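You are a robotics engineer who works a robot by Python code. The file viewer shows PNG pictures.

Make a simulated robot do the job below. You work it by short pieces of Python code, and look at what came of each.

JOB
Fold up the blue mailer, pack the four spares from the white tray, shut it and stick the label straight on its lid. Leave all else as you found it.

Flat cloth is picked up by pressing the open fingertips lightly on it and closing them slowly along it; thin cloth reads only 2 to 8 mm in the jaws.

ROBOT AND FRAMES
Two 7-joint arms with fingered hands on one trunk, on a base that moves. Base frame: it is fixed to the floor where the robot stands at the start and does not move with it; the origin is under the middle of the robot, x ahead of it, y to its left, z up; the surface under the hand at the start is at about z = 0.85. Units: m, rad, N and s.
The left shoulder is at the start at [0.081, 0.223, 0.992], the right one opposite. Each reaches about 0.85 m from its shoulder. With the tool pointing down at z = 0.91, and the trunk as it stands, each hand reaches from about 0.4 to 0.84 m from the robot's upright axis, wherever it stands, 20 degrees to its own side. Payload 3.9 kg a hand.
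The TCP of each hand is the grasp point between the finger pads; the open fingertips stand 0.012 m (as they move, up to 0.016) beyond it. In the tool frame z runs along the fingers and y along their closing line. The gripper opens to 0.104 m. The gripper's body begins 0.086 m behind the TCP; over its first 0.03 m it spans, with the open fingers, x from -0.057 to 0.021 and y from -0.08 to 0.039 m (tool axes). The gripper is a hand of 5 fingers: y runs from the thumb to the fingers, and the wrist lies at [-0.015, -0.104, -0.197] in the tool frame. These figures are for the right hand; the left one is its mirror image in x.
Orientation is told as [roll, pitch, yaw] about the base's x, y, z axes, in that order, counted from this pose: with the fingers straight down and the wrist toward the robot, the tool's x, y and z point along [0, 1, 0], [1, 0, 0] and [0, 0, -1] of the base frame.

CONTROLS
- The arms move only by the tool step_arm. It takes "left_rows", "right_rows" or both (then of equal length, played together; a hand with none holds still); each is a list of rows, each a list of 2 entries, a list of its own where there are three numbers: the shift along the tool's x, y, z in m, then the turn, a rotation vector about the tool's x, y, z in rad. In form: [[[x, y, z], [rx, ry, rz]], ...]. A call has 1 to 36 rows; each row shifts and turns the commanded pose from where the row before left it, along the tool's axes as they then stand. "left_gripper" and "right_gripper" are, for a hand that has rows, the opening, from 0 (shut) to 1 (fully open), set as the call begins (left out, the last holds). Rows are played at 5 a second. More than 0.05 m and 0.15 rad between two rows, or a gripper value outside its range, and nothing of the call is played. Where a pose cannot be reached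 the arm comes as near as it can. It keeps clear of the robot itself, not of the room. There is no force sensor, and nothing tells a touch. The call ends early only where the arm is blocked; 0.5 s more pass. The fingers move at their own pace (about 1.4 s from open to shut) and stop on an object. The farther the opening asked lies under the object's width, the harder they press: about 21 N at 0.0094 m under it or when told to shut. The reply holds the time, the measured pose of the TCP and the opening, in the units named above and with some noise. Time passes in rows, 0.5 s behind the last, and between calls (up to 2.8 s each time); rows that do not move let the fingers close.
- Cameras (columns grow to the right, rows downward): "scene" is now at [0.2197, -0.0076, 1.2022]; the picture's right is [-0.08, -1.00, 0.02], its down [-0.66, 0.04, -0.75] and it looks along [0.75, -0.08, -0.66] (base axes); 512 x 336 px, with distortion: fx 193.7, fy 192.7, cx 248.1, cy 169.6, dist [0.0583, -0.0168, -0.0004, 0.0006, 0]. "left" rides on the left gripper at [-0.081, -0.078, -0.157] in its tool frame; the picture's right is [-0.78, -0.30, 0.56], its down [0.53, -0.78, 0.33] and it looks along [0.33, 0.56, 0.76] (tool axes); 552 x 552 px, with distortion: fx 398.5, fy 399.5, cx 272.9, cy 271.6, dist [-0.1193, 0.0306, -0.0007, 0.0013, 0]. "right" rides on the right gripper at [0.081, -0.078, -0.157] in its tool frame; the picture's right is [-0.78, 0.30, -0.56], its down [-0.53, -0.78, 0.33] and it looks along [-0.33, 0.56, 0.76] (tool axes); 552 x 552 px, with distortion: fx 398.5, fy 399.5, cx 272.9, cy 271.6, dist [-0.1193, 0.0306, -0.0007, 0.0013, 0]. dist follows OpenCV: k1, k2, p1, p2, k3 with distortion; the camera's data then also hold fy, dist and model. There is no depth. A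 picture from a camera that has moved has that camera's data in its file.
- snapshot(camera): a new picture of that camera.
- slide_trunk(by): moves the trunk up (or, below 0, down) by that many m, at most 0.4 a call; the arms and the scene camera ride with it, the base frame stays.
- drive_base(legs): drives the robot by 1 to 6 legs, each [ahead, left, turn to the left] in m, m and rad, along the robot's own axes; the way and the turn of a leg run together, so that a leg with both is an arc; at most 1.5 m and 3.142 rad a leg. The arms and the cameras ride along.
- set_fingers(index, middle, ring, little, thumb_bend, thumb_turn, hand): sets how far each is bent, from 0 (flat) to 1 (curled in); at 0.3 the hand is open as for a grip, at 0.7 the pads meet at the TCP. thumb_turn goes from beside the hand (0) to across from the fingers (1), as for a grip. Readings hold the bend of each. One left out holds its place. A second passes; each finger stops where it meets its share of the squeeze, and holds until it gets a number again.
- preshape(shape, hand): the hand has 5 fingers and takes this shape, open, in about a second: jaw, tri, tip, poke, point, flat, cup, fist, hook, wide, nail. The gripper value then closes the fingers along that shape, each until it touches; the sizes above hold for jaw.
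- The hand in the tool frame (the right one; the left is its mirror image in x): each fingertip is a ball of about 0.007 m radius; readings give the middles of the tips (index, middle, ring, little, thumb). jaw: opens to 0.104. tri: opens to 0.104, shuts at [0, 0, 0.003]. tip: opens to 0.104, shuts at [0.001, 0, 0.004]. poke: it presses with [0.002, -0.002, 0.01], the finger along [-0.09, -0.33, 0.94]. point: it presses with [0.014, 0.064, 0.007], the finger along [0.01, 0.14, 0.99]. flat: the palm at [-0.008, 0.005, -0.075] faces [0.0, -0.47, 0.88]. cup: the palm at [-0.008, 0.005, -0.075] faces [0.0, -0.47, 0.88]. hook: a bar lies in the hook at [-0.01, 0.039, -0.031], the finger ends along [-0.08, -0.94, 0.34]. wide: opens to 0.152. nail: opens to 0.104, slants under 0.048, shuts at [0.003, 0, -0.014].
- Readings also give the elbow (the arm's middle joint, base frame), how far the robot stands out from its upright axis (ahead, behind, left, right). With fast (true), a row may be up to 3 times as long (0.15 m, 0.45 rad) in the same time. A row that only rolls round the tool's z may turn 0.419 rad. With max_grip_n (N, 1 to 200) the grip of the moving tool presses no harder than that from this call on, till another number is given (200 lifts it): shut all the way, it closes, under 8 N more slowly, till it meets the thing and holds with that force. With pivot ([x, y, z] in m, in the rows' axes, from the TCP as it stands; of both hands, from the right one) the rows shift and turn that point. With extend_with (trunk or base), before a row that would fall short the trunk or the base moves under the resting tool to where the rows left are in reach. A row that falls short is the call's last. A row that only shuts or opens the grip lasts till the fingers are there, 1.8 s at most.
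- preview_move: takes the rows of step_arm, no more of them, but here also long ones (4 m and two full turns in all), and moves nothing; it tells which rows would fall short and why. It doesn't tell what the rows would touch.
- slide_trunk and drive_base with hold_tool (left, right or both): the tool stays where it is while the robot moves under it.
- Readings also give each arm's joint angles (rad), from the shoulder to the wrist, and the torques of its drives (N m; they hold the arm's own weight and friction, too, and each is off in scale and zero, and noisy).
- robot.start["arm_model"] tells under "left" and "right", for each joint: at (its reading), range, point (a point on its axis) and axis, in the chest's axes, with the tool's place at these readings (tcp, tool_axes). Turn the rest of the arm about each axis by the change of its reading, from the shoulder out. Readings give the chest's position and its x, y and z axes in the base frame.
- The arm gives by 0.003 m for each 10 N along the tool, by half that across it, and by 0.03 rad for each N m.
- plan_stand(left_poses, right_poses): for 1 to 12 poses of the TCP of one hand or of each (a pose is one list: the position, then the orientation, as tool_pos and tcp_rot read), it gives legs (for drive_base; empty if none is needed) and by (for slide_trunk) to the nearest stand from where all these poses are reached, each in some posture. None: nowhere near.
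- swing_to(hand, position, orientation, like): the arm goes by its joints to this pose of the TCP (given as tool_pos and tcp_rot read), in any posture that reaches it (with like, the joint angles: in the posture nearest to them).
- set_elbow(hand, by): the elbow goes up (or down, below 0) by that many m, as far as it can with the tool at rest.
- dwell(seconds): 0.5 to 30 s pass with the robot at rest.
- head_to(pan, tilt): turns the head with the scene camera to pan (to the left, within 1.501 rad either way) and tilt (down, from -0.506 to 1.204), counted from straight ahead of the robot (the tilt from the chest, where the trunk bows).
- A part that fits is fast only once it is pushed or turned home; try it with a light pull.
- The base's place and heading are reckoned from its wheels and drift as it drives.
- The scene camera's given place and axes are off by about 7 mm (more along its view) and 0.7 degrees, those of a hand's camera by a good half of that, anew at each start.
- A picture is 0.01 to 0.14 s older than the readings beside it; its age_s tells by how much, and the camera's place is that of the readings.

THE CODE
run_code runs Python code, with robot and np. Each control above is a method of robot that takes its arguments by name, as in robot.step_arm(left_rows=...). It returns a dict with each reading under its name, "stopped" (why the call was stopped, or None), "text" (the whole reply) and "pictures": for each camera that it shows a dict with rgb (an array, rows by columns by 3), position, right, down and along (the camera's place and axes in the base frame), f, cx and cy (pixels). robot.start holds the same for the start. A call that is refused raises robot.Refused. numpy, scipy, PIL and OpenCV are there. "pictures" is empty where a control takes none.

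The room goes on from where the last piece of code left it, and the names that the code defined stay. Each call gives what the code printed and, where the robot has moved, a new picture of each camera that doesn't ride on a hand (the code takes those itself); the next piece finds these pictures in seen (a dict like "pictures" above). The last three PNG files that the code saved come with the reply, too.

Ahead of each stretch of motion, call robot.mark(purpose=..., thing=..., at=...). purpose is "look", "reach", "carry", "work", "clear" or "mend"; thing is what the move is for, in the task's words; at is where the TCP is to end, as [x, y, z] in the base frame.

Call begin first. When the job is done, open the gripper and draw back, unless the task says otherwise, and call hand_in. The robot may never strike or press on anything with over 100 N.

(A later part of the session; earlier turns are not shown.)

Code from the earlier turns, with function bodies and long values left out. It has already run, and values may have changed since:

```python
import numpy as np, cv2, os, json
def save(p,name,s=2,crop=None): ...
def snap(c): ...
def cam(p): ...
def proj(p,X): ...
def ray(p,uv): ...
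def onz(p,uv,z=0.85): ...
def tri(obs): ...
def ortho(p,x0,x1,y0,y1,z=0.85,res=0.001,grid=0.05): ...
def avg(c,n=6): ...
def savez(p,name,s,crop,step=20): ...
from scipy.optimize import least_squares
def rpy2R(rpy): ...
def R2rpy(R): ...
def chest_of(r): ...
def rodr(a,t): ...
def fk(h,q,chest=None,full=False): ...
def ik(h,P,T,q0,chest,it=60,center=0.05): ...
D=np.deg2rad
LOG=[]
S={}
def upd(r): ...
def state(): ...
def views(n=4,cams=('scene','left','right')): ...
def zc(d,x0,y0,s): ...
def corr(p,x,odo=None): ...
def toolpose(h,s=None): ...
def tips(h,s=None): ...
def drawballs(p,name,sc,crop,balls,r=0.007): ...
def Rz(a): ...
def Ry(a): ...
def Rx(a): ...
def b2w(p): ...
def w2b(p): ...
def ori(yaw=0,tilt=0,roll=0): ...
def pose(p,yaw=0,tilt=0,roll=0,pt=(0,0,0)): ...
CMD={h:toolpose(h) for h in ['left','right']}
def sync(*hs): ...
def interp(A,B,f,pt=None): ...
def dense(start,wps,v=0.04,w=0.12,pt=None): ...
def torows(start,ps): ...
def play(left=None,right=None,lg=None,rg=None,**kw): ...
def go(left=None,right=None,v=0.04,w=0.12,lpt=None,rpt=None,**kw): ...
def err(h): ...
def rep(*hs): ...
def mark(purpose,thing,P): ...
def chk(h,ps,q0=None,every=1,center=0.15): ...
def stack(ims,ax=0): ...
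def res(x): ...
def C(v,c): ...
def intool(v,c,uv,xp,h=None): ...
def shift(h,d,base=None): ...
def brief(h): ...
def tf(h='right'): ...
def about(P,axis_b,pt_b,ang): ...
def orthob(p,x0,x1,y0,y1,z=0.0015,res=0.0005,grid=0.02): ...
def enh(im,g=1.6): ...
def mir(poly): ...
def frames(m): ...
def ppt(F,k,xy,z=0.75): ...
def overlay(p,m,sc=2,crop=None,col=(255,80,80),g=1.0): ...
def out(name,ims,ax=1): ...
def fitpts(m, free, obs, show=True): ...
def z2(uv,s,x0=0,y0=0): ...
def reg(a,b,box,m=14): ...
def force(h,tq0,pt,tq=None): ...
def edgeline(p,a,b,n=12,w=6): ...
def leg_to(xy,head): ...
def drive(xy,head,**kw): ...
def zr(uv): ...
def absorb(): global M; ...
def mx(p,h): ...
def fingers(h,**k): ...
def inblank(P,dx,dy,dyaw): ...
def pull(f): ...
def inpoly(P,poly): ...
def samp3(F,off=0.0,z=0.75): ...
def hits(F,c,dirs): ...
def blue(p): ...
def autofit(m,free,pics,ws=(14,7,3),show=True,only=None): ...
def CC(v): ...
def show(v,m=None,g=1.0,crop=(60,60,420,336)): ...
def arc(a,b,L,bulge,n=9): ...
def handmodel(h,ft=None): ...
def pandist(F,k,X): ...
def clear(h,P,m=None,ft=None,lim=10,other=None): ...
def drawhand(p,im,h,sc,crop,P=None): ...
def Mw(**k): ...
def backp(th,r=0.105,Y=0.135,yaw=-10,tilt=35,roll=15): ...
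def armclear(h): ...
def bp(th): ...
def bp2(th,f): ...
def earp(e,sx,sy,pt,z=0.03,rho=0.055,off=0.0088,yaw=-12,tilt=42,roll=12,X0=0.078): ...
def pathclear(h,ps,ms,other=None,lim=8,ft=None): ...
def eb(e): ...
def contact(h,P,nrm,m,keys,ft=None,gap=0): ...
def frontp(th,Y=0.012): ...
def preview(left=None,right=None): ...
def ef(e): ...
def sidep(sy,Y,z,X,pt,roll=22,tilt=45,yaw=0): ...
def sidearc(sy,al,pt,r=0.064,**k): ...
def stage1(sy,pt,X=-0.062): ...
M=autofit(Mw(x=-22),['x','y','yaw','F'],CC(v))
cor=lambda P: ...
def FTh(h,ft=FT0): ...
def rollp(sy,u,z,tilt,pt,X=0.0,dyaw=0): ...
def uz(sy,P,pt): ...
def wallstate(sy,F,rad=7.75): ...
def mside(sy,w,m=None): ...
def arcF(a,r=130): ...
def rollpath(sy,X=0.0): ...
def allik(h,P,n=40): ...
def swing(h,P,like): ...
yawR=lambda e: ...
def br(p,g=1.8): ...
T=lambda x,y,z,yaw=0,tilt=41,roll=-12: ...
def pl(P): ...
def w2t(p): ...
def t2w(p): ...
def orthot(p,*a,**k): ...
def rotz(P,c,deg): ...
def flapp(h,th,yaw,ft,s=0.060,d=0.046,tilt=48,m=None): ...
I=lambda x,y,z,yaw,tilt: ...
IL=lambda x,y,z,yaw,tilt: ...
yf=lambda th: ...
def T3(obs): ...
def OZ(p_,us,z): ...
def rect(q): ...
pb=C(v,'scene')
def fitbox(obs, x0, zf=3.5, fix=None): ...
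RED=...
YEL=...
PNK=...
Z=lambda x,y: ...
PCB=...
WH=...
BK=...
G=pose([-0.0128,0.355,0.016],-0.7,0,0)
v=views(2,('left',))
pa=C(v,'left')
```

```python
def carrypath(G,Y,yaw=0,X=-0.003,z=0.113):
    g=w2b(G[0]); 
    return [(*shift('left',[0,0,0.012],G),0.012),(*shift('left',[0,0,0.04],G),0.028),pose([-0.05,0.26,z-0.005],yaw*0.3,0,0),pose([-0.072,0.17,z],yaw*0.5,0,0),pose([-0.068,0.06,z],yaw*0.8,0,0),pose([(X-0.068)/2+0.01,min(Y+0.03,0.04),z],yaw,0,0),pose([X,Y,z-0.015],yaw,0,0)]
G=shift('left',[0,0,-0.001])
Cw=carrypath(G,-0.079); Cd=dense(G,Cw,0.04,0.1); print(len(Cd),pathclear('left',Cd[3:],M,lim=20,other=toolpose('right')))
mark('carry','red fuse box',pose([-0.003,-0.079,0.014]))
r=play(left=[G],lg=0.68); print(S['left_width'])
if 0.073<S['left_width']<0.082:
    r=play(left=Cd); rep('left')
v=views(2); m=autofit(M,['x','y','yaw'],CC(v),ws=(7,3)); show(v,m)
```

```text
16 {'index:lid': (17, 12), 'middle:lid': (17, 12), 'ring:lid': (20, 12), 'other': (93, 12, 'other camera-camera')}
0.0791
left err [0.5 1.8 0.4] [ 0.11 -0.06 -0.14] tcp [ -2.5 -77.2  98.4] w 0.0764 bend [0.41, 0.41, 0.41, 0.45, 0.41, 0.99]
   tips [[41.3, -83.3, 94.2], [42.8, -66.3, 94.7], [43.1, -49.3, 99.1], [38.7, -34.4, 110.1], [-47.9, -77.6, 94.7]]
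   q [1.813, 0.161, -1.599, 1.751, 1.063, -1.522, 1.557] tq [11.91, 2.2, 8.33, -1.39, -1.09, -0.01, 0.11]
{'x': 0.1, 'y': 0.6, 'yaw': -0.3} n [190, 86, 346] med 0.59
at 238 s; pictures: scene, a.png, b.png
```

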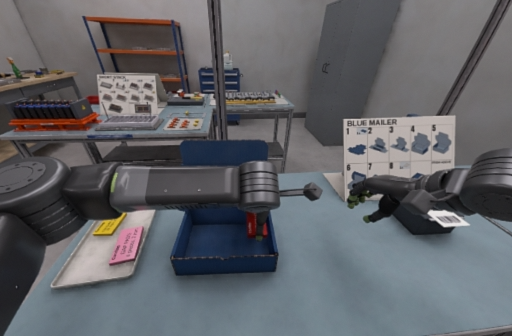

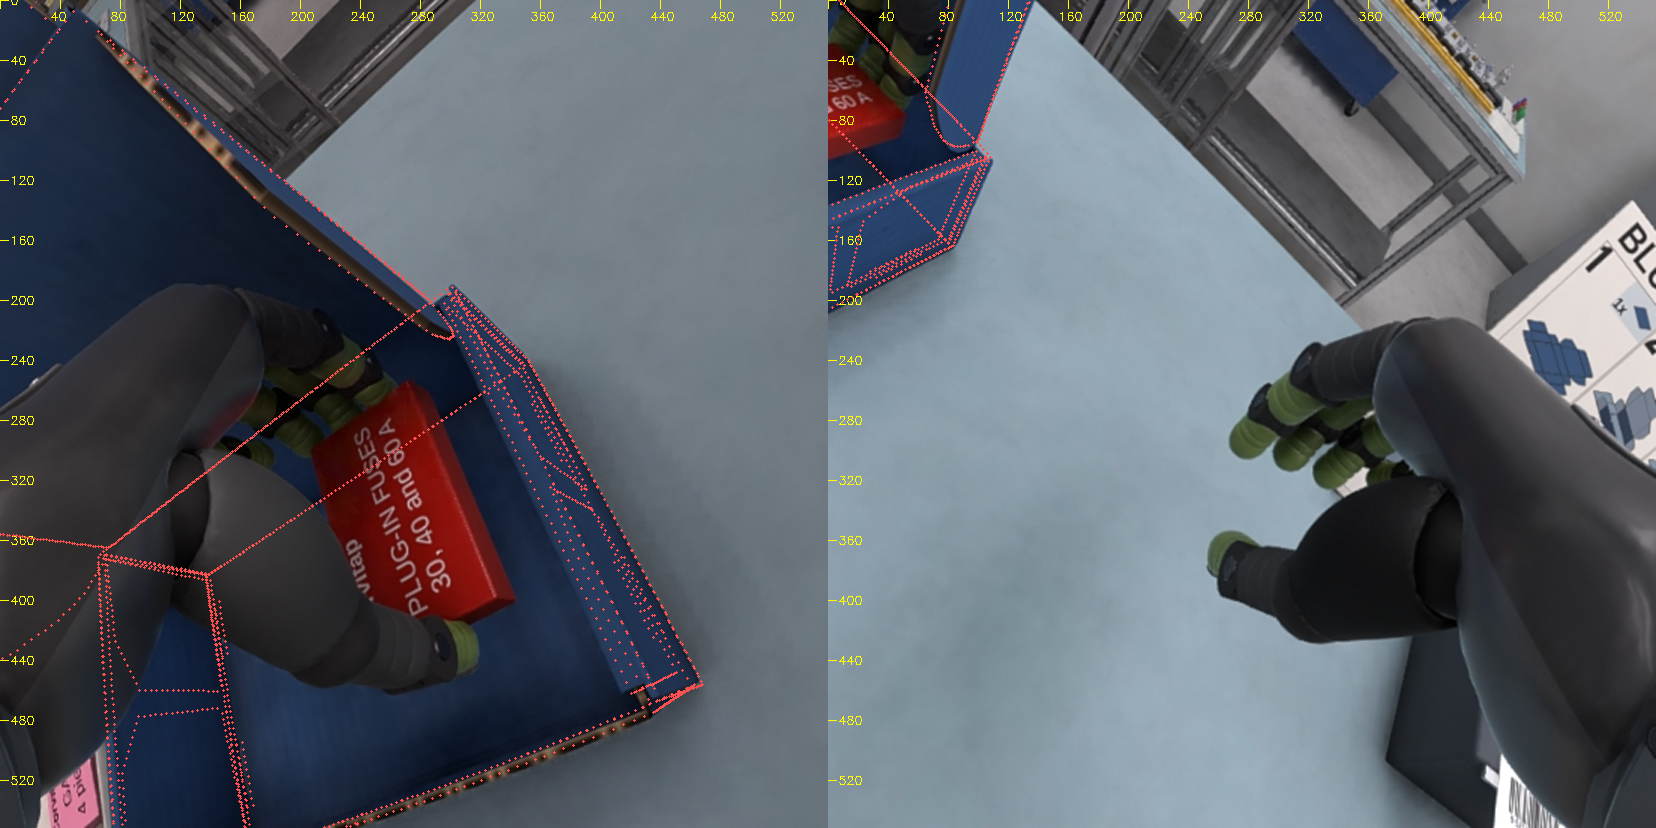

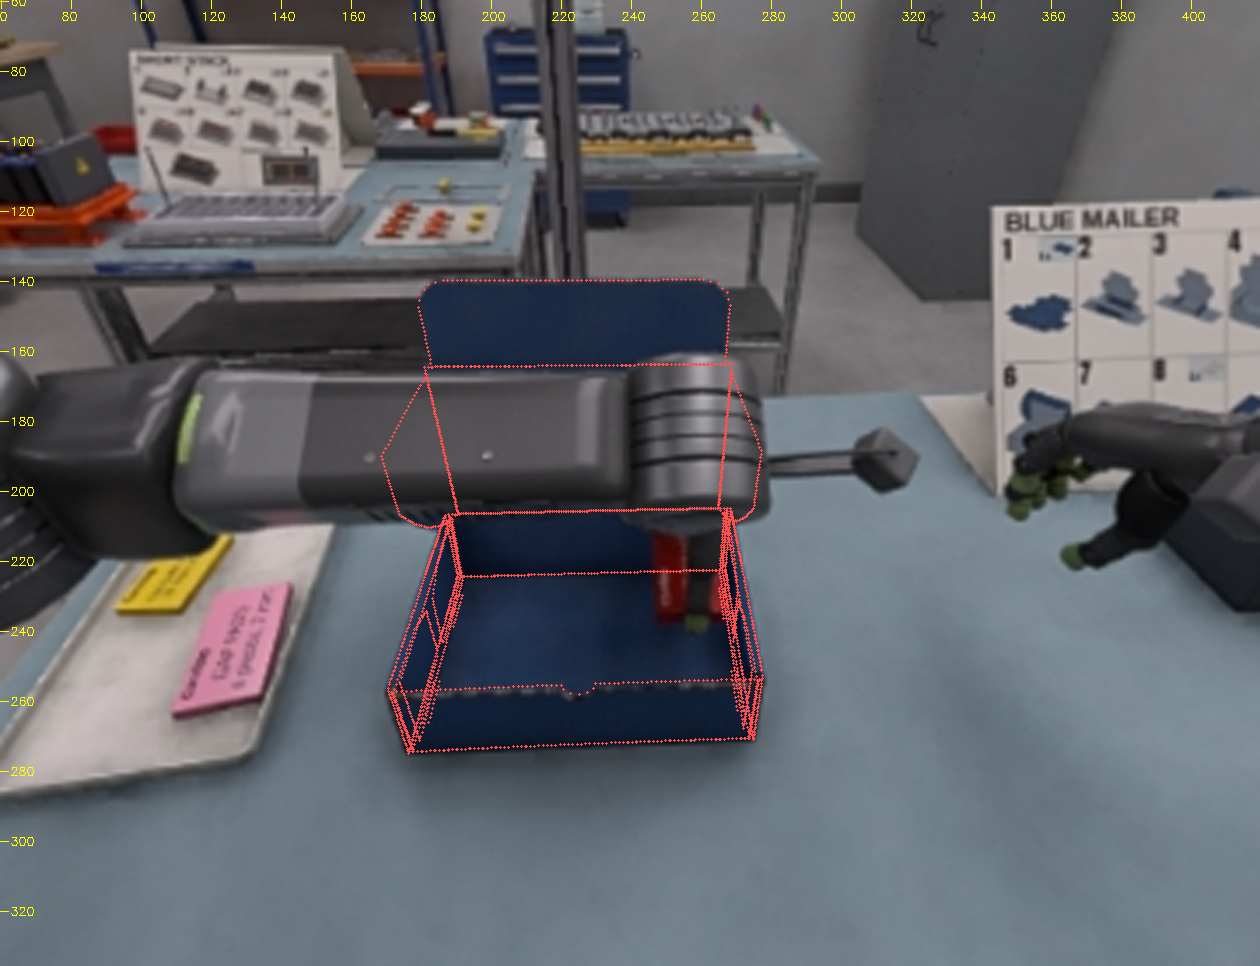

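```python
Pp=pose([-0.004,-0.083,0.0138],-0.7,0,0)
r=go(left=[shift('left',[0,0,0.014],Pp),(*Pp,0.007)],v=0.026); print(np.round(w2b(S['left_tool_pos'])*1000,1),err('left')[0])
def backpath(Pp,Y,z=0.108,yaw=0):
    return [(*shift('left',[0,0,0.02],Pp),0.02),shift('left',[0,0,z-0.015-w2b(Pp[0])[2]],Pp),pose([-0.035,min(Y+0.03,0.04),z],0,0,0),pose([-0.072,0.065,z],0,0,0),pose([-0.075,0.18,z],0,0,0),pose([-0.04,0.28,z-0.005],yaw*0.4,0,0)]
G=pose([0.0894,0.364,0.0155],-2.3,0,0)
Bw=backpath(Pp,-0.083)+[pose([0.05,0.352,0.08],-2,0,0),shift('left',[0,0,0.04],G),(*shift('left',[0,0,0.014],G),0.018),(*G,0.008)]
Bd=[Pp]+dense(Pp,Bw,0.045,0.1)
FTO=np.array([[-0.006,0.054,0.004],[0.011,0.054,0.004],[0.028,0.055,0.001],[0.043,0.054,-0.017],[0,-0.055,0.003]])
print(len(Bd),pathclear('left',Bd[2:-4],M,lim=16,ft=FTO))
mark('reach','yellow seal pack',G)
r=play(left=Bd,lg=0.905); rep('left')
v=views(2); out('a.png',savez(C(v,'left'),'tmp.jpg',2,(60,60,552,552),20)); out('b.png',savez(C(v,'scene'),'tmp.jpg',4,(40,130,320,300),20))
```

```text
[ -3.3 -81.9  14.6] [0.7 1.1 0.8]
24 {'thumbtip:F': (15, 2)}
left err [ 0.7 -0.6  0.7] [ 0.23  0.05 -0.07] tcp [ 90.1 363.4  16.2] w 0.095 bend [0.33, 0.34, 0.34, 0.35, 0.34, 0.98]
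   tips [[144.0, 355.9, 11.7], [144.2, 372.4, 12.8], [145.0, 389.4, 16.3], [144.8, 403.6, 32.9], [35.5, 366.1, 13.4]]
   q [1.641, 1.077, -1.642, 1.517, 1.286, -0.871, 0.459] tq [11.05, 1.13, 9.16, 0.51, -0.39, 0.43, 0.09]
at 246 s; pictures: scene, a.png, b.png
```

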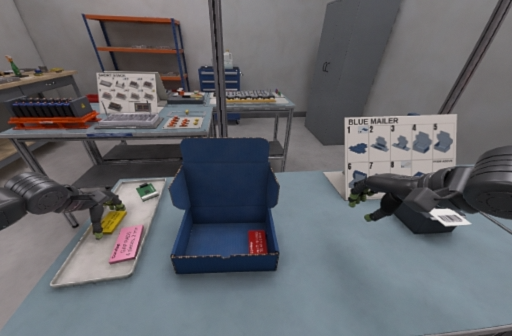

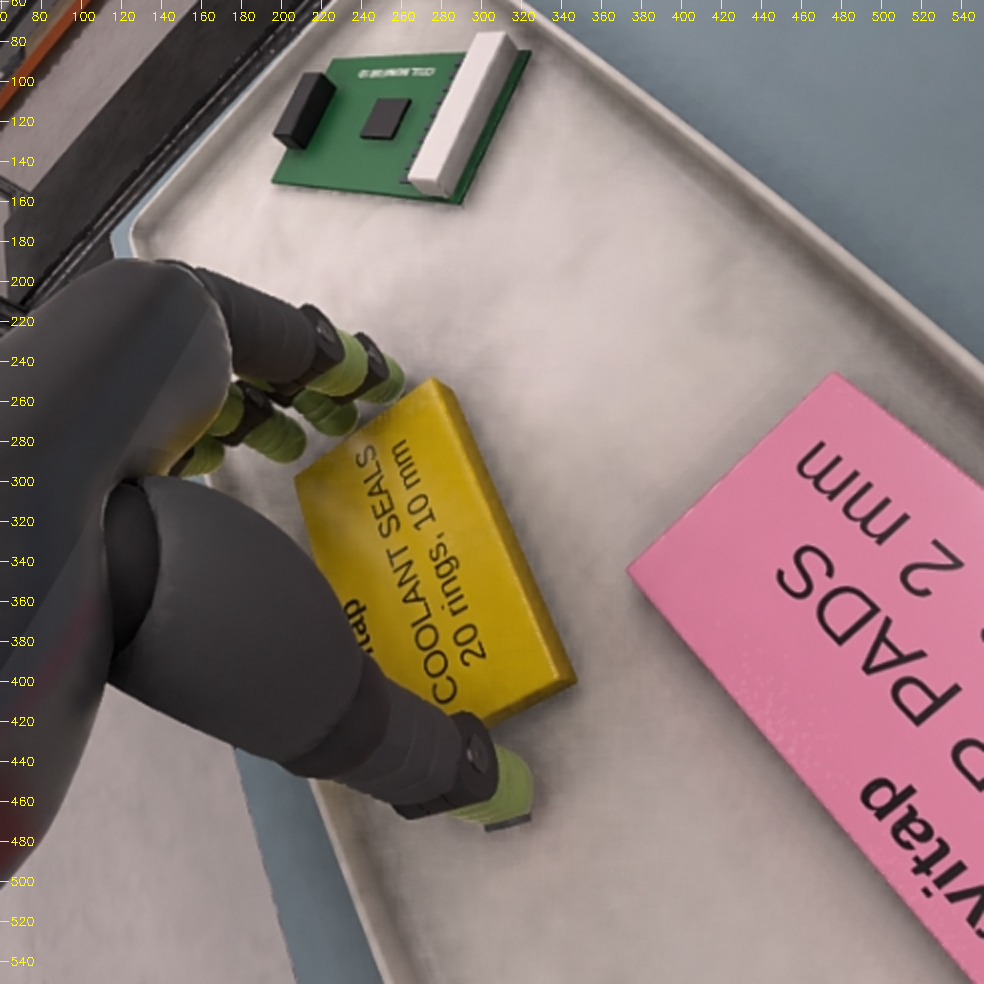

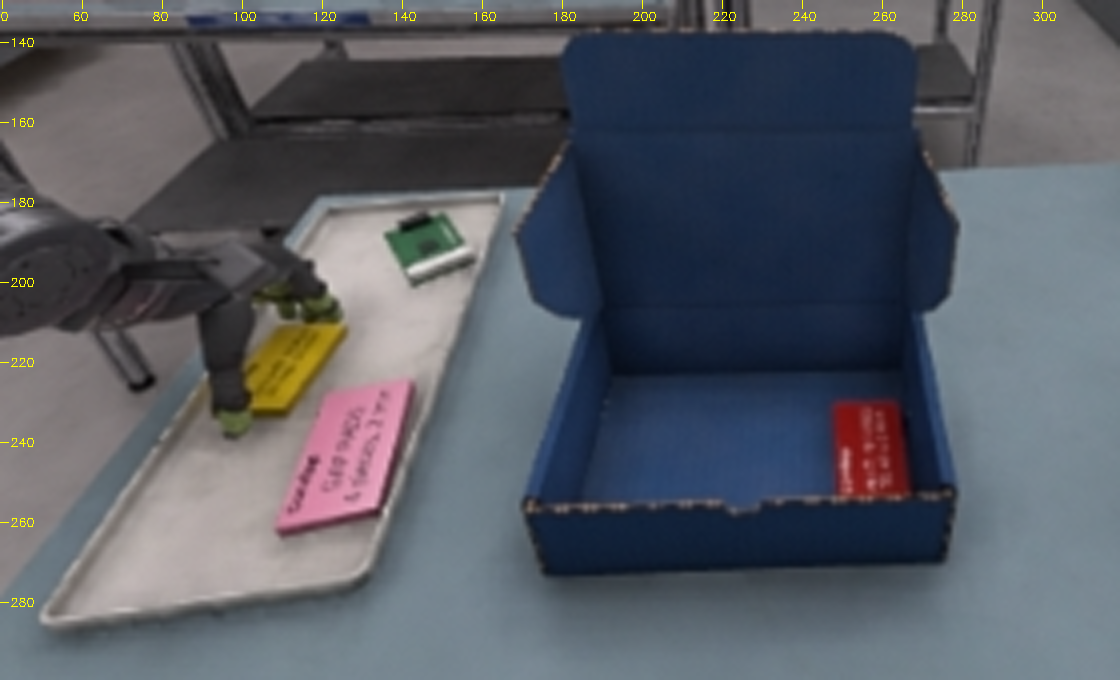

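```python
pP=C(v,'left')
G=shift('left',[-0.0005,0,-0.0016])
Pp=pose([-0.004,-0.0275,0.013],-0.7,0,0)
Cw=[(*shift('left',[0,0,0.012],G),0.012),(*shift('left',[-0.003,0,0.04],G),0.028),pose([0.03,0.335,0.085],-2,0,0),pose([-0.045,0.265,0.108],-1,0,0),pose([-0.075,0.17,0.113],-1,0,0),pose([-0.07,0.06,0.113],-1,0,0),pose([-0.025,-0.005,0.112],-0.7,0,0),pose([-0.004,-0.0275,0.10],-0.7,0,0),(*shift('left',[0,0,0.075],Pp),0.012),(*shift('left',[0,0,0.014],Pp),0.026),(*Pp,0.007)]
Cd=dense(G,Cw,0.045,0.1); print(len(Cd),pathclear('left',Cd[3:-4],M,lim=14))
mark('carry','yellow seal pack',Pp)
r=play(left=[G],lg=0.71); print(S['left_width'])
if 0.077<S['left_width']<0.086:
    r=play(left=Cd); rep('left')
v=views(2); out('a.png',savez(C(v,'left'),'tmp.jpg',2,(60,60,552,552),20)); out('b.png',savez(pP,'tmp.jpg',8,(180,60,350,180),10))
```

```text
23 {}
0.0839
left err [-0.6  0.5  1. ] [-0.   -0.23  0.1 ] tcp [ -4.6 -27.   14. ] w 0.0824 bend [0.39, 0.39, 0.4, 0.43, 0.39, 0.99]
   tips [[42.5, -33.3, 9.6], [43.4, -15.8, 10.1], [42.5, 1.0, 14.5], [41.0, 15.5, 27.3], [-50.6, -27.1, 9.7]]
   q [1.676, 0.307, -1.721, 1.871, 0.874, -1.417, 1.604] tq [11.2, 1.87, 7.16, 0.5, -0.77, -0.17, 0.06]
at 253 s; pictures: scene, a.png, b.png
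```

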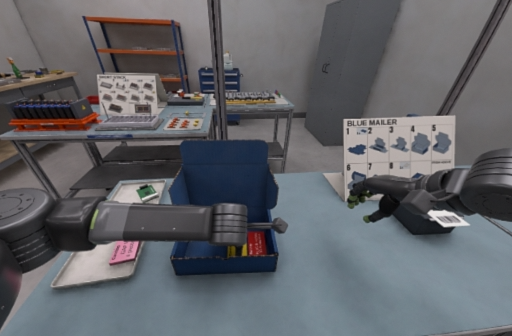

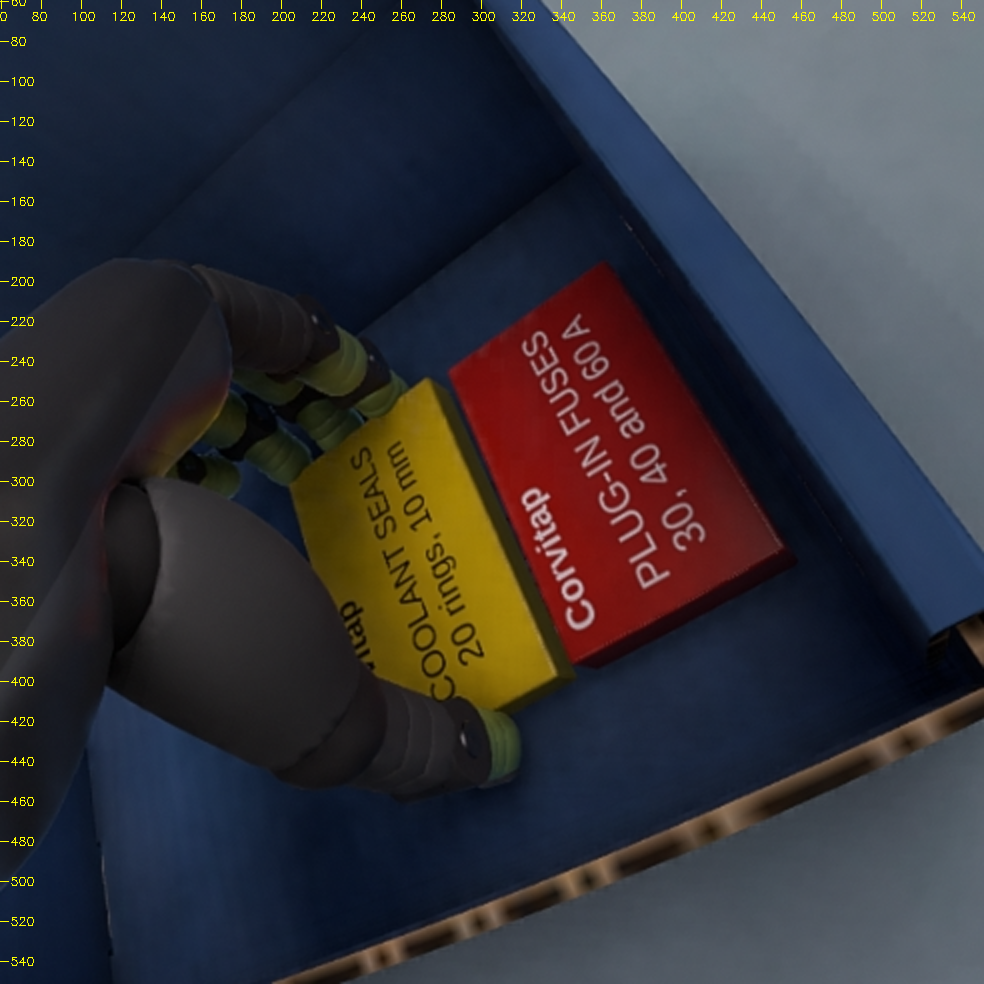

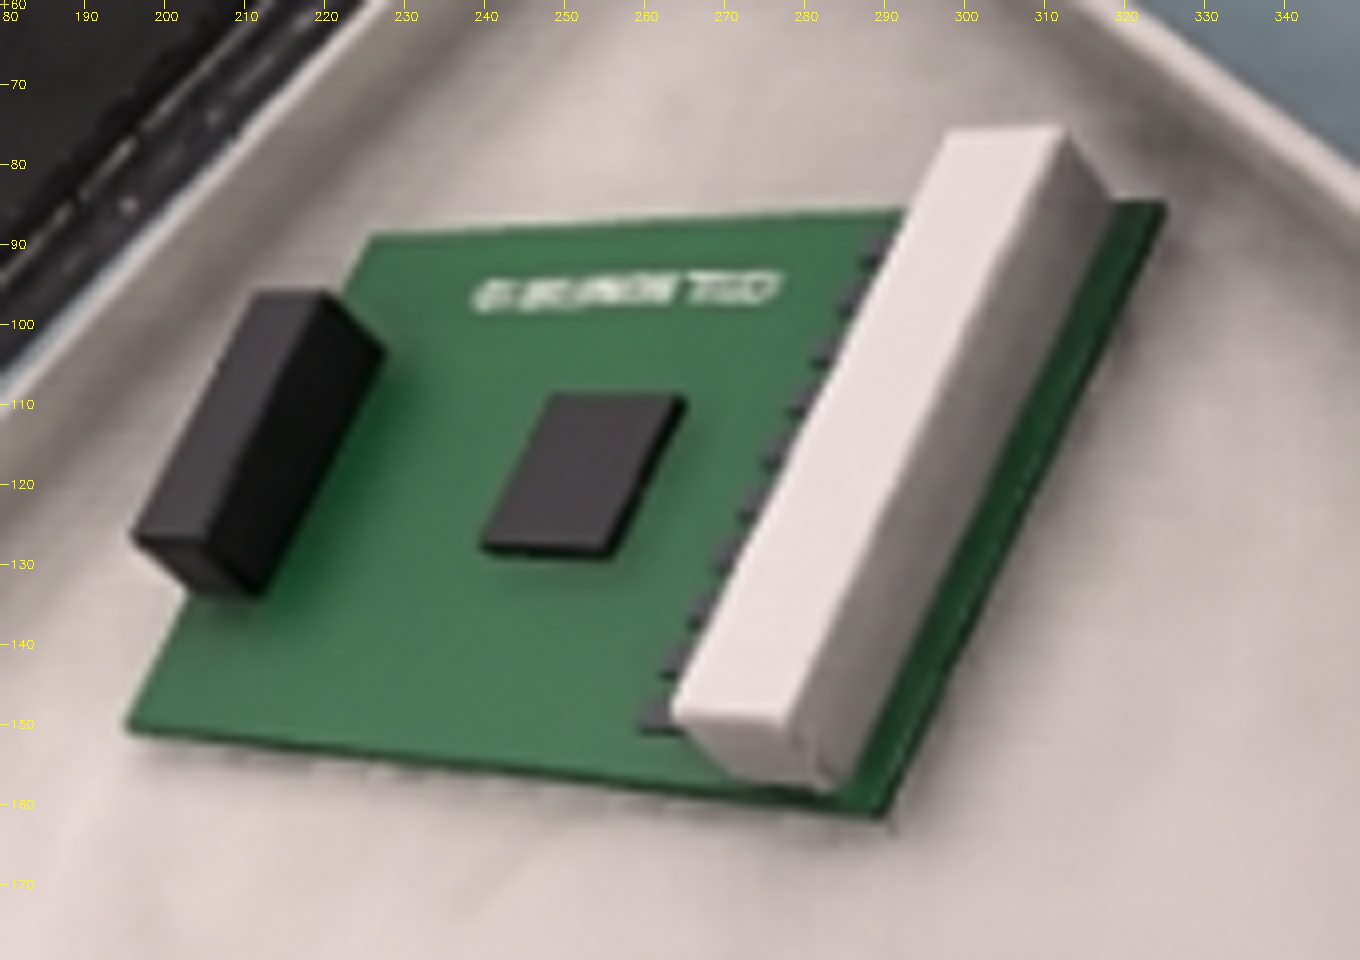

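```python
p1=C([x for x in LOG if abs(x['S']['time']-231)<1.0][0],'left')
Z1=lambda x,y: z2((x,y),8,240,150); Z2=lambda x,y: z2((x,y),8,180,60)
Z3=lambda x,y: z2((x-880,y),16,128,175); ps=C([x for x in LOG if abs(x['S']['time']-231)<1.0][0],'scene')
for n,a,b,c in (('FR',(754,181),(1166,203),(1388,338)),('FL',(574,515),(885,806),(1128,438)),('BL',(112,498),(125,719),(1020,232)),('BR',(280,212),(370,236),(1252,150)),('wFR',(690,136),(1063,125),None),('wFL',(517,466),(783,717),None),('bBL',(123,383),(133,536),None),('bBR',(208,240),(253,290),None)):
    print(n,T3([(p1,Z1(*a)),(pP,Z2(*b))]),T3([(p1,Z1(*a)),(pP,Z2(*b)),(ps,Z3(*c))]) if c else '')
# reference: pink corner heights from the same pair
print('pinkBL',T3([(p1,z2((467,287),4.5,245,235)),(pP,z2((626,569),2,60,60))]),'pinkBR',T3([(p1,z2((703,42),4.5,245,235)),(pP,z2((833,372),2,60,60))]))
```

```text
FR (array([228.1, 266.2,  -1.4]), [0.0002, 0.0002]) (array([220.1, 266.7,   4.7]), [0.0007, 0.0003, 0.0005])
FL (array([187.2, 310.5,   4.8]), [0.0004, 0.0004]) (array([184.7, 310.2,   7.2]), [0.0006, 0.0003, 0.0005])
BL (array([259.3, 366.1,   8.2]), [0.0003, 0.0003]) (array([264.2, 367.4,   5.1]), [0.0003, 0.0005, 0.0002])
BR (array([290. , 322.9,   8.9]), [0.0004, 0.0004]) (array([293.1, 323.3,   7.2]), [0.0005, 0.0004, 0.0001])
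wFR (array([231.7, 269.1,   8.4]), [0.0002, 0.0002]) 
wFL (array([197. , 312.7,   9.5]), [0.0005, 0.0005]) 
bBL (array([263. , 353.3,  19.3]), [0.0002, 0.0002]) 
bBR (array([270.8, 331. ,  23.9]), [0.0005, 0.0005]) 
pinkBL (array([ 62.6, 319.8,  11. ]), [0.0002, 0.0002]) pinkBR (array([ 73.4, 263.1,  12.4]), [0.0004, 0.0004])
at 253 s; pictures: none, as the robot has not moved
```

```python
G=pose([0.2438,0.315,0.0165],36.6,0,0)
Bw=backpath(Pp,-0.0275,yaw=20)[:-1]+[pose([-0.03,0.285,0.103],6,0,0),pose([0.08,0.325,0.095],20,0,0),pose([0.2,0.322,0.07],33,0,0),shift('left',[0,0,0.035],G),(*shift('left',[0,0,0.016],G),0.012)]
Bd=[Pp]+dense(Pp,Bw,0.045,0.1)
FTO=np.array([[-0.006,0.058,0.004],[0.011,0.058,0.004],[0.028,0.059,0.001],[0.043,0.057,-0.017],[0,-0.059,0.003]])
c=pathclear('left',Bd[2:],M,lim=25,ft=FTO); print(len(Bd),c)
mark('reach','circuit board',G)
if min(x[0] for k,x in c.items() if 'base' not in k and 'table' not in k)>7:
    r=play(left=Bd,lg=0.985); rep('left')
    v=views(3); out('a.png',savez(C(v,'left'),'tmp.jpg',3,(140,190,420,500),10)); out('b.png',savez(C(v,'scene'),'tmp.jpg',4,(40,130,320,300),20))
```

```text
24 {'thumbtip:F': (12, 0), 'thumb:F': (14, 0), 'middle:lid': (17, 1), 'ringtip:B': (18, 0), 'index:lid': (18, 1), 'ring:lid': (18, 1), 'ringtip:lid': (18, 1), 'index:B': (19, 0), 'middletip:B': (19, 0), 'indextip:B': (19, 0), 'middle:B': (19, 0), 'littletip:lid': (19, 1), 'middletip:lid': (19, 1), 'indextip:lid': (19, 1), 'ring:B': (20, 0), 'little:lid': (20, 1), 'littletip:B': (21, 0), 'middletip:sL': (21, 6), 'middletip:iL': (21, 6), 'middletip:oL': (22, 6), 'thumbtip:table': (22, 21), 'middletip:table': (22, 21), 'indextip:oL': (23, 7), 'indextip:sL': (23, 7), 'indextip:table': (23, 21), 'ringtip:oL': (24, 6), 'ringtip:sL': (25, 6)}
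left err [1.1 1.4 0.1] [-0.14  0.18 -0.36] tcp [244.9 316.4  32.6] w 0.1018 bend [0.31, 0.31, 0.31, 0.31, 0.3, 0.97]
   tips [[294.3, 345.4, 29.3], [284.9, 359.4, 28.7], [275.8, 373.2, 32.3], [265.4, 384.8, 51.3], [197.1, 282.2, 30.8]]
   q [1.635, 0.354, -1.585, 0.585, 1.066, -1.108, 0.946] tq [15.8, 0.97, 3.68, -0.33, -0.9, 0.34, 0.06]
at 259 s; pictures: scene, a.png, b.png
```

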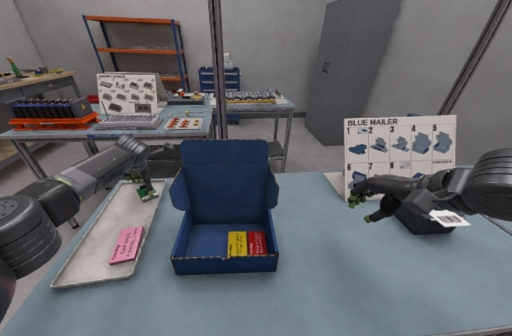

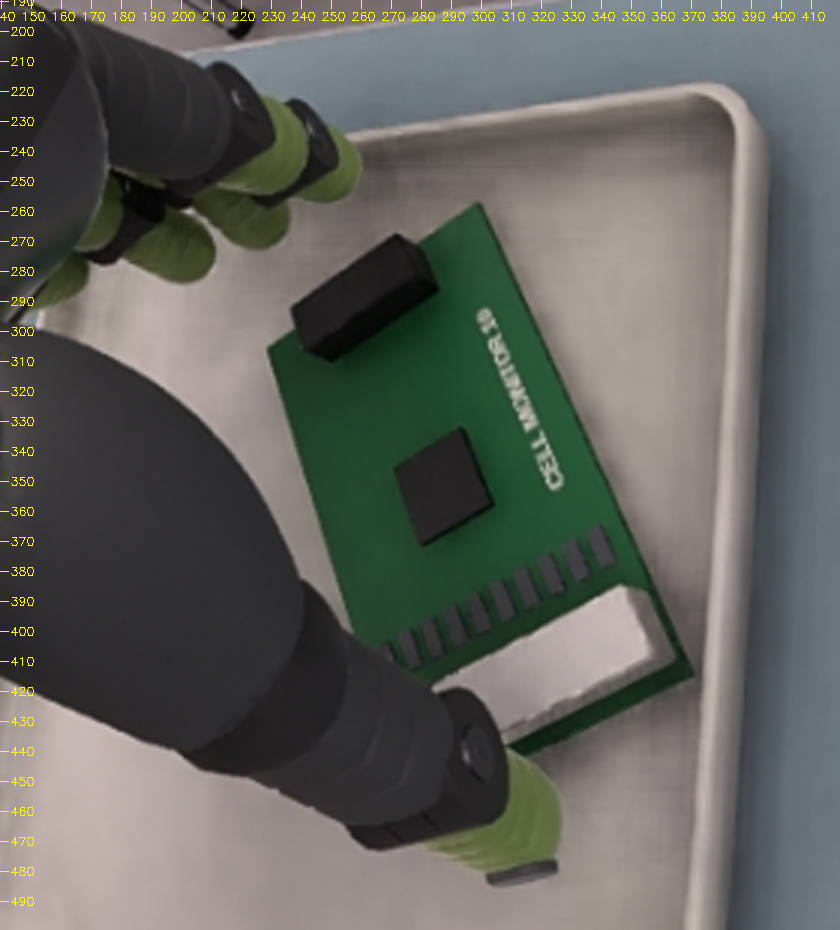

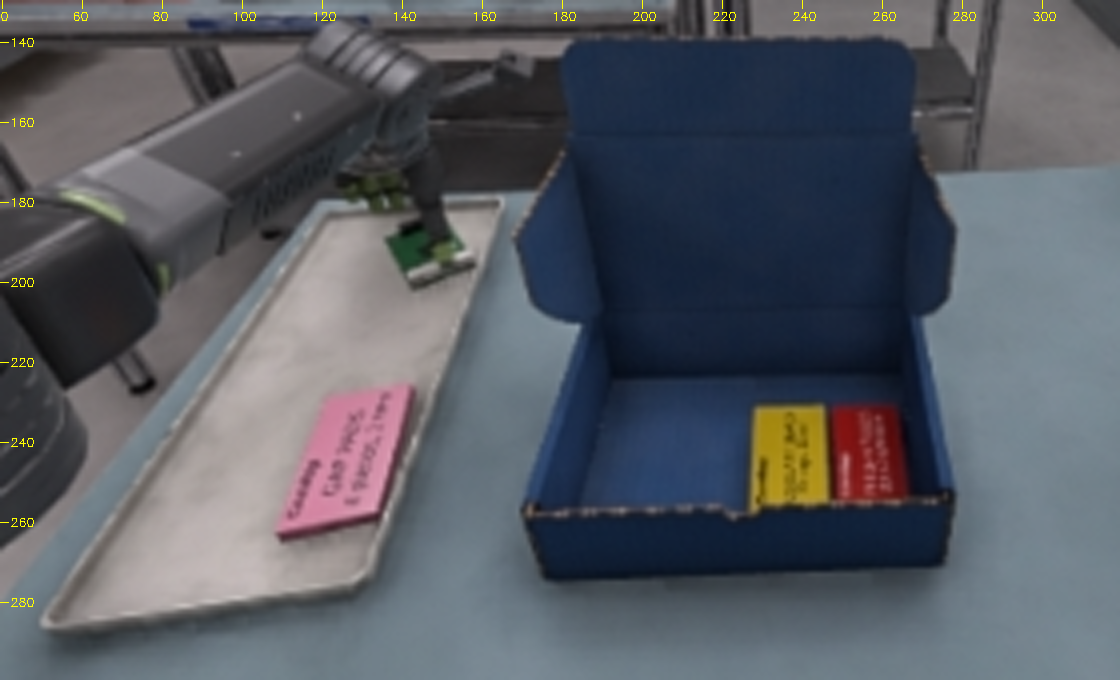

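```python
import inspect
v=views(4)
out('a.png',[cv2.resize(v['left']['rgb'],None,fx=1.6,fy=1.6,interpolation=cv2.INTER_CUBIC)])
out('b.png',[cv2.resize(v['scene']['rgb'],None,fx=2.5,fy=2.5,interpolation=cv2.INTER_CUBIC)])
out('c.png',[cv2.resize(v['right']['rgb'],None,fx=1.6,fy=1.6,interpolation=cv2.INTER_CUBIC)])
rep(); print(w2b(CMD['left'][0]), w2b(G[0]))
print([k for k in S.keys()])
```

```text
left err [1.1 1.4 0.1] [-0.14  0.18 -0.36] tcp [244.9 316.4  32.6] w 0.1018 bend [0.31, 0.31, 0.31, 0.31, 0.3, 0.97]
   tips [[294.3, 345.4, 29.3], [284.9, 359.4, 28.7], [275.8, 373.2, 32.3], [265.4, 384.8, 51.3], [197.1, 282.2, 30.8]]
   q [1.635, 0.354, -1.585, 0.585, 1.066, -1.108, 0.946] tq [15.8, 0.97, 3.68, -0.33, -0.9, 0.34, 0.06]
right err [-0.2  0.5 -0.8] [ 0.09 -0.12  0.05] tcp [ -41.8 -319.4  157.9] w 0.0273 bend [0.49, 0.45, 0.45, 0.45, 0.72, 1.0]
   tips [[-10.6, -303.5, 158.2], [-0.3, -319.6, 159.6], [3.1, -335.9, 163.8], [7.3, -350.2, 175.5], [-48.9, -322.5, 153.3]]
   q [1.773, 1.48, -1.353, 2.26, 1.337, -1.157, 0.639] tq [5.79, -1.44, 6.82, -2.68, -0.82, 0.74, -0.42]
[0.2438 0.315  0.0325] [0.2438 0.315  0.0165]
['stopped', 'time', 'left_tool_pos', 'left_tcp_rot', 'left_width', 'left_shape', 'left_bend', 'left_fingertips', 'left_joint angles', 'left_joint torques', 'left_elbow', 'right_tool_pos', 'right_tcp_rot', 'right_width', 'right_shape', 'right_bend', 'right_fingertips', 'right_joint angles', 'right_joint torques', 'right_elbow', 'trunk travel left (down, up)', 'robot x, y, heading', 'stands out', 'chest position', 'chest axes', 'head pan, tilt', 'arm_model', "left joints allow a turn about the tool's z of", "right joints allow a turn about the tool's z of"]
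at 259 s; pictures: a.png, b.png, c.png
```

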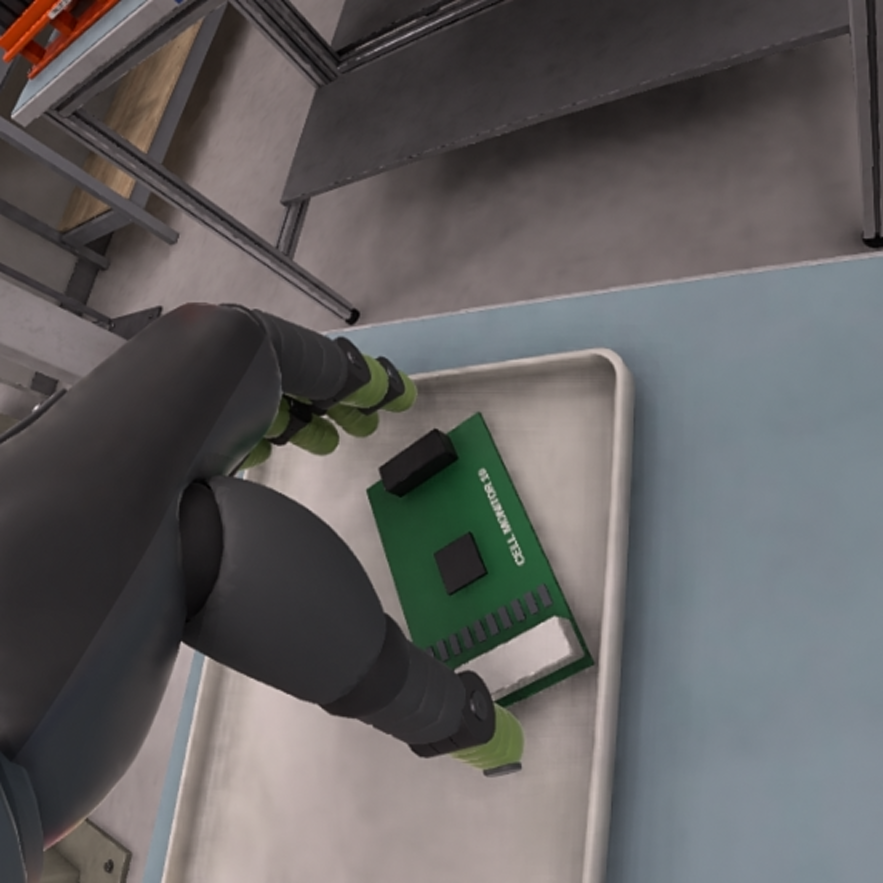

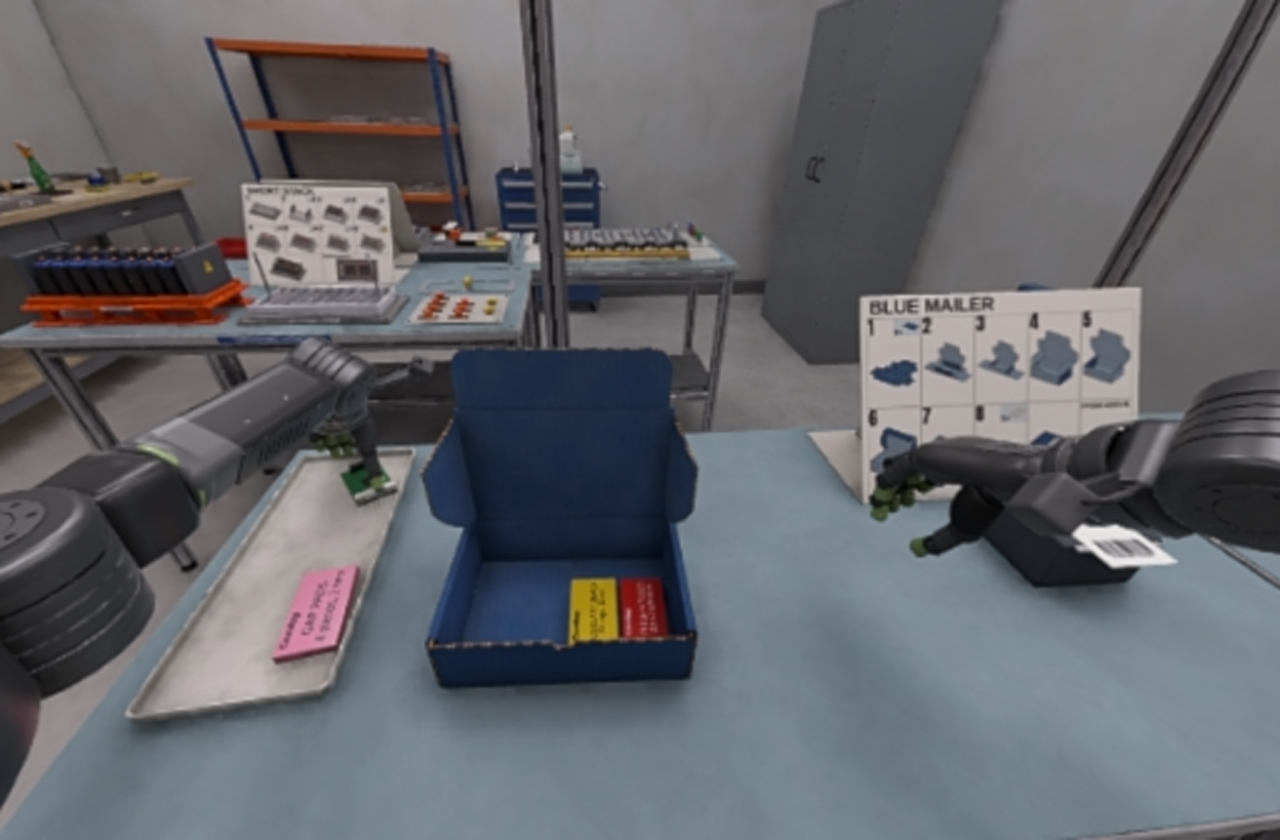

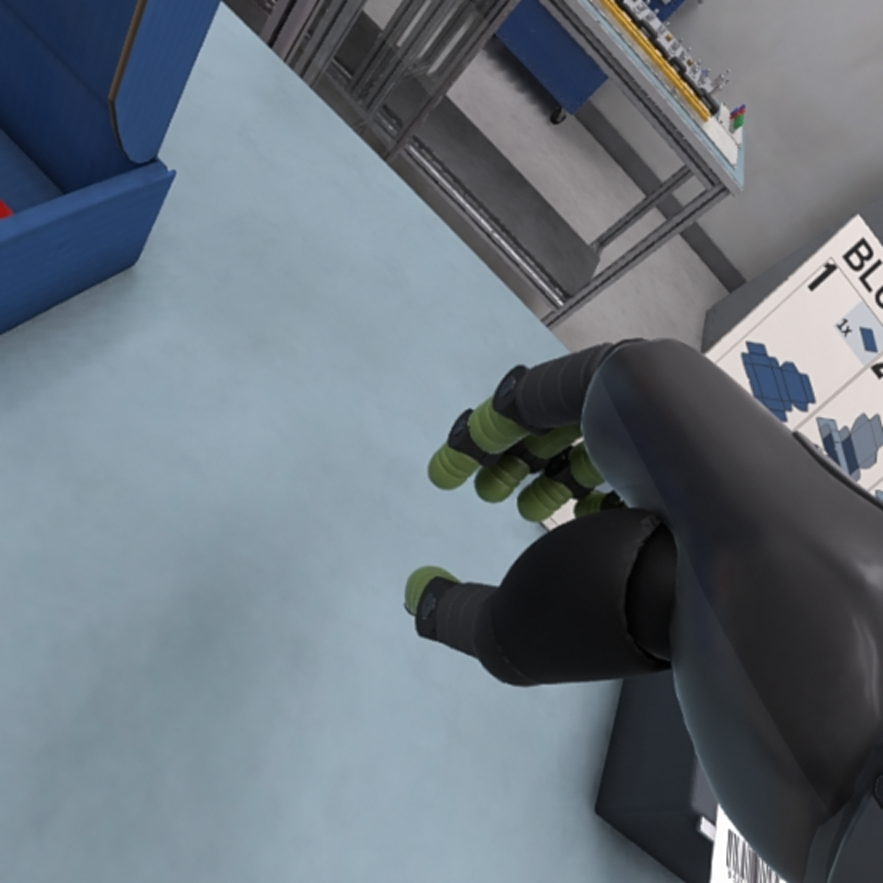

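```python
mark('reach','circuit board (spare)',G)
go(left=[G],v=0.008)
rep('left')
play(left=[G,G],lg=0.78)
rep('left')
v=views(3,('scene','left'))
out('a.png',[cv2.resize(v['left']['rgb'][150:520,150:520],None,fx=2.5,fy=2.5,interpolation=cv2.INTER_CUBIC)])
```

```text
left err [ 0.4 -0.1 -0.4] [-0.07  0.09 -0.36] tcp [244.2 314.9  16.1] w 0.1018 bend [0.31, 0.31, 0.31, 0.31, 0.3, 0.97]
   tips [[293.6, 343.9, 12.9], [284.3, 357.9, 12.3], [275.1, 371.8, 15.9], [264.7, 383.3, 34.9], [196.4, 280.7, 14.2]]
   q [1.609, 0.349, -1.583, 0.578, 1.052, -1.086, 0.96] tq [16.32, 0.11, 4.02, -0.17, -0.85, 0.31, 0.11]
left err [ 0.4 -0.1 -0.5] [-0.07  0.09 -0.36] tcp [244.2 314.9  16. ] w 0.0886 bend [0.35, 0.35, 0.4, 0.43, 0.37, 0.98]
   tips [[289.4, 340.6, 11.6], [279.0, 353.3, 11.8], [266.7, 363.8, 15.8], [254.8, 374.6, 29.7], [205.0, 286.3, 12.5]]
   q [1.609, 0.349, -1.583, 0.578, 1.052, -1.086, 0.96] tq [15.83, 0.28, 3.97, -0.27, -0.73, 0.27, 0.03]
at 262 s; pictures: scene, a.png
```

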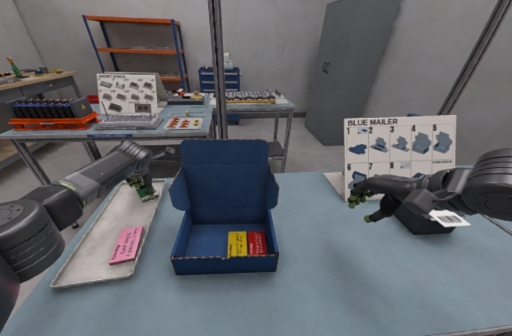

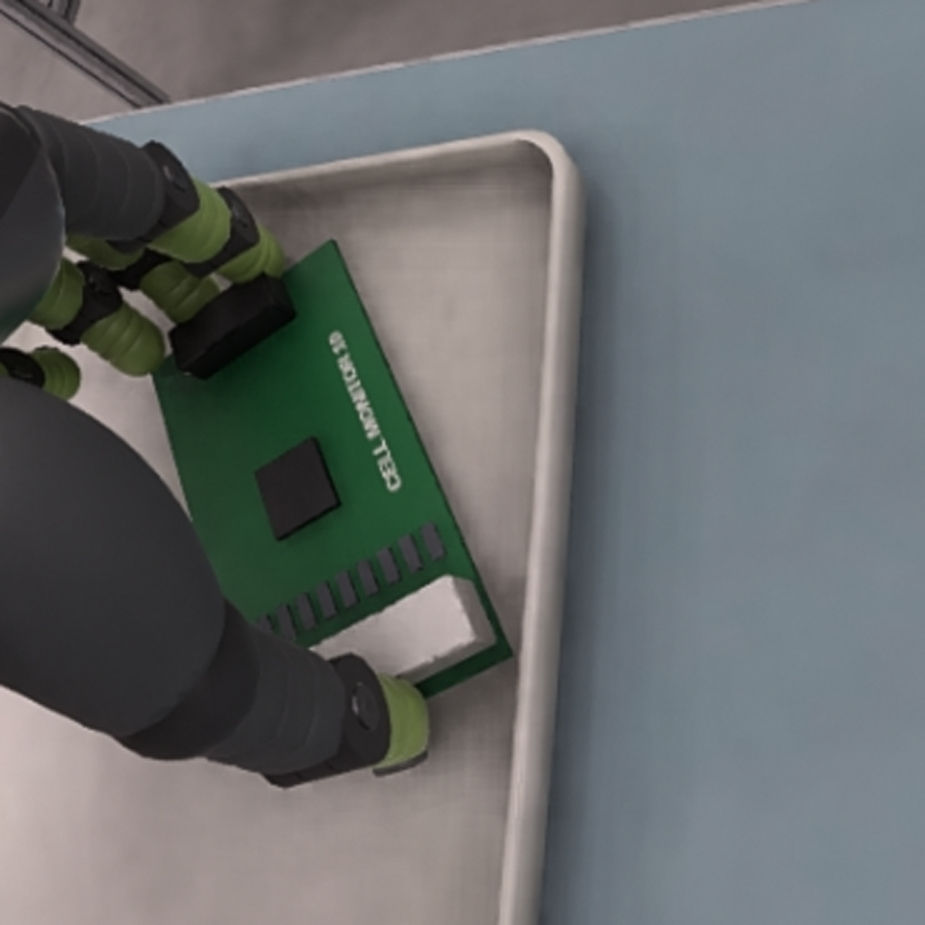

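```python
p=v['left']
pts=[z2(u,2.5,150,150) for u in [(333,240),(512,655),(153,378)]]
c=OZ(p,pts,0.0055); print(c)
c=np.array(c)
print(np.linalg.norm(c[0]-c[1]),np.linalg.norm(c[0]-c[2]))
a=c[0]-c[1]; yaw=np.rad2deg(np.arctan2(a[1],a[0])); print(yaw)
Yp=0.036
wp=[(*shift('left',[0,0,0.012],G),0.012),(*shift('left',[-0.005,0,0.035],G),0.025),pose([0.2,0.322,0.075],33),pose([0.08,0.325,0.097],20),pose([-0.03,0.285,0.105],6),pose([-0.072,0.18,0.113],1),pose([-0.068,0.07,0.113],0),pose([-0.03,0.04,0.113],0),pose([-0.004,Yp,0.098],-0.7)]
ps=dense(CMD['left'],wp,0.045,0.12)
print(len(ps)); print(pathclear('left',ps,M,lim=25))
chk('left',ps,every=3)
Pp=pose([-0.004,Yp,0.0145],-0.7)
print(pathclear('left',dense(wp[-1],[Pp],0.01),M,lim=25))
```

```text
[[300.2 332.4]
 [222.7 274. ]
 [264.7 376.5]]
97.04024938137782 56.613249332642994
36.99979304874196
19
{'thumbtip:table': (17, 0), 'middletip:table': (18, 0), 'indextip:table': (18, 0), 'index:lid': (20, 18), 'middle:lid': (20, 18), 'ring:lid': (21, 18), 'ringtip:table': (22, 0), 'index:dL': (24, 13), 'ring:dL': (24, 14)}
0 [ 1.59  0.34 -1.47  0.56  0.97 -1.12  0.93] e 0.0000 m 0.52 elbow [-0.15  0.3   0.23] wrist [0.15 0.26 0.23]
3 [ 1.59  0.58 -1.35  1.    0.89 -1.31  0.98] e 0.0000 m 0.70 elbow [-0.18  0.37  0.24] wrist [0.1  0.28 0.27]
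6 [ 1.59  0.99 -1.35  1.67  1.01 -1.36  0.99] e 0.0000 m 0.64 elbow [-0.28  0.46  0.25] wrist [-0.02  0.3   0.29]
9 [ 1.59  1.23 -1.32  2.12  1.12 -1.35  0.96] e 0.0000 m 0.39 elbow [-0.35  0.5   0.25] wrist [-0.14  0.29  0.3 ]
12 [ 1.73  1.04 -1.43  2.32  1.12 -1.48  1.25] e 0.0000 m 0.19 elbow [-0.29  0.47  0.27] wrist [-0.18  0.19  0.31]
15 [ 1.91  0.65 -1.63  2.24  1.13 -1.51  1.56] e 0.0000 m 0.27 elbow [-0.21  0.39  0.32] wrist [-0.17  0.09  0.31]
18 [ 1.86  0.51 -1.65  1.98  1.08 -1.42  1.46] e 0.0000 m 0.53 elbow [-0.18  0.35  0.31] wrist [-0.11  0.05  0.3 ]
{'thumbtip:base': (2, 8), 'middletip:base': (3, 8), 'indextip:base': (3, 8), 'thumbtip:table': (3, 8), 'middletip:table': (4, 8), 'indextip:table': (4, 8), 'ringtip:base': (7, 8), 'ringtip:table': (8, 8), 'thumb:base': (12, 8), 'thumb:table': (13, 8), 'index:base': (13, 8), 'middle:base': (14, 8), 'index:table': (15, 8), 'middle:table': (15, 8), 'thumb:F': (17, 7), 'ring:base': (17, 8), 'thumbtip:F': (19, 8), 'ring:table': (19, 8), 'middle:lid': (20, 0), 'index:lid': (21, 0), 'littletip:base': (21, 8), 'ring:lid': (22, 0), 'index:B': (22, 6), 'middle:B': (22, 6), 'littletip:table': (22, 8), 'ring:B': (24, 6), 'indextip:B': (25, 8)}
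at 262 s; pictures: none, as the robot has not moved
```

```python
mark('carry','circuit board (spare)',Pp)
play(left=ps[:3])
rep('left')
p=snap('left')
out('a.png',[cv2.resize(p['rgb'][150:520,150:520],None,fx=2.5,fy=2.5,interpolation=cv2.INTER_CUBIC)])
if S['left_width']>0.085:
    play(left=ps[3:])
    rep('left')
    v=views(3)
    out('b.png',[cv2.resize(v['left']['rgb'],None,fx=1.7,fy=1.7,interpolation=cv2.INTER_CUBIC)])
    out('c.png',[cv2.resize(v['scene']['rgb'][100:300,130:330],None,fx=4,fy=4,interpolation=cv2.INTER_CUBIC)])
```

```text
left err [ 1.  -0.3 -0.4] [0.13 0.02 0.01] tcp [220.4 318.2  62.9] w 0.0883 bend [0.35, 0.36, 0.4, 0.43, 0.37, 0.99]
   tips [[266.3, 342.8, 58.6], [256.2, 355.8, 58.9], [244.2, 366.6, 62.9], [232.6, 377.7, 76.8], [180.3, 290.6, 59.3]]
   q [1.705, 0.497, -1.625, 0.859, 1.077, -1.187, 1.026] tq [15.26, 0.26, 6.65, -0.57, -0.78, 0.17, 0.04]
left err [0.1 1.1 0.2] [ 0.34 -0.    0.04] tcp [-3.9 37.1 98.2] w 0.0886 bend [0.36, 0.36, 0.4, 0.42, 0.37, 0.99]
   tips [[47.0, 30.4, 94.0], [47.0, 47.0, 94.2], [43.5, 62.7, 98.3], [42.3, 78.2, 112.0], [-52.6, 38.5, 94.3]]
   q [1.841, 0.515, -1.609, 1.988, 1.079, -1.459, 1.449] tq [11.86, 1.08, 8.19, -0.6, -1.16, -0.01, 0.08]
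at 267 s; pictures: scene, a.png, b.png, c.png
```

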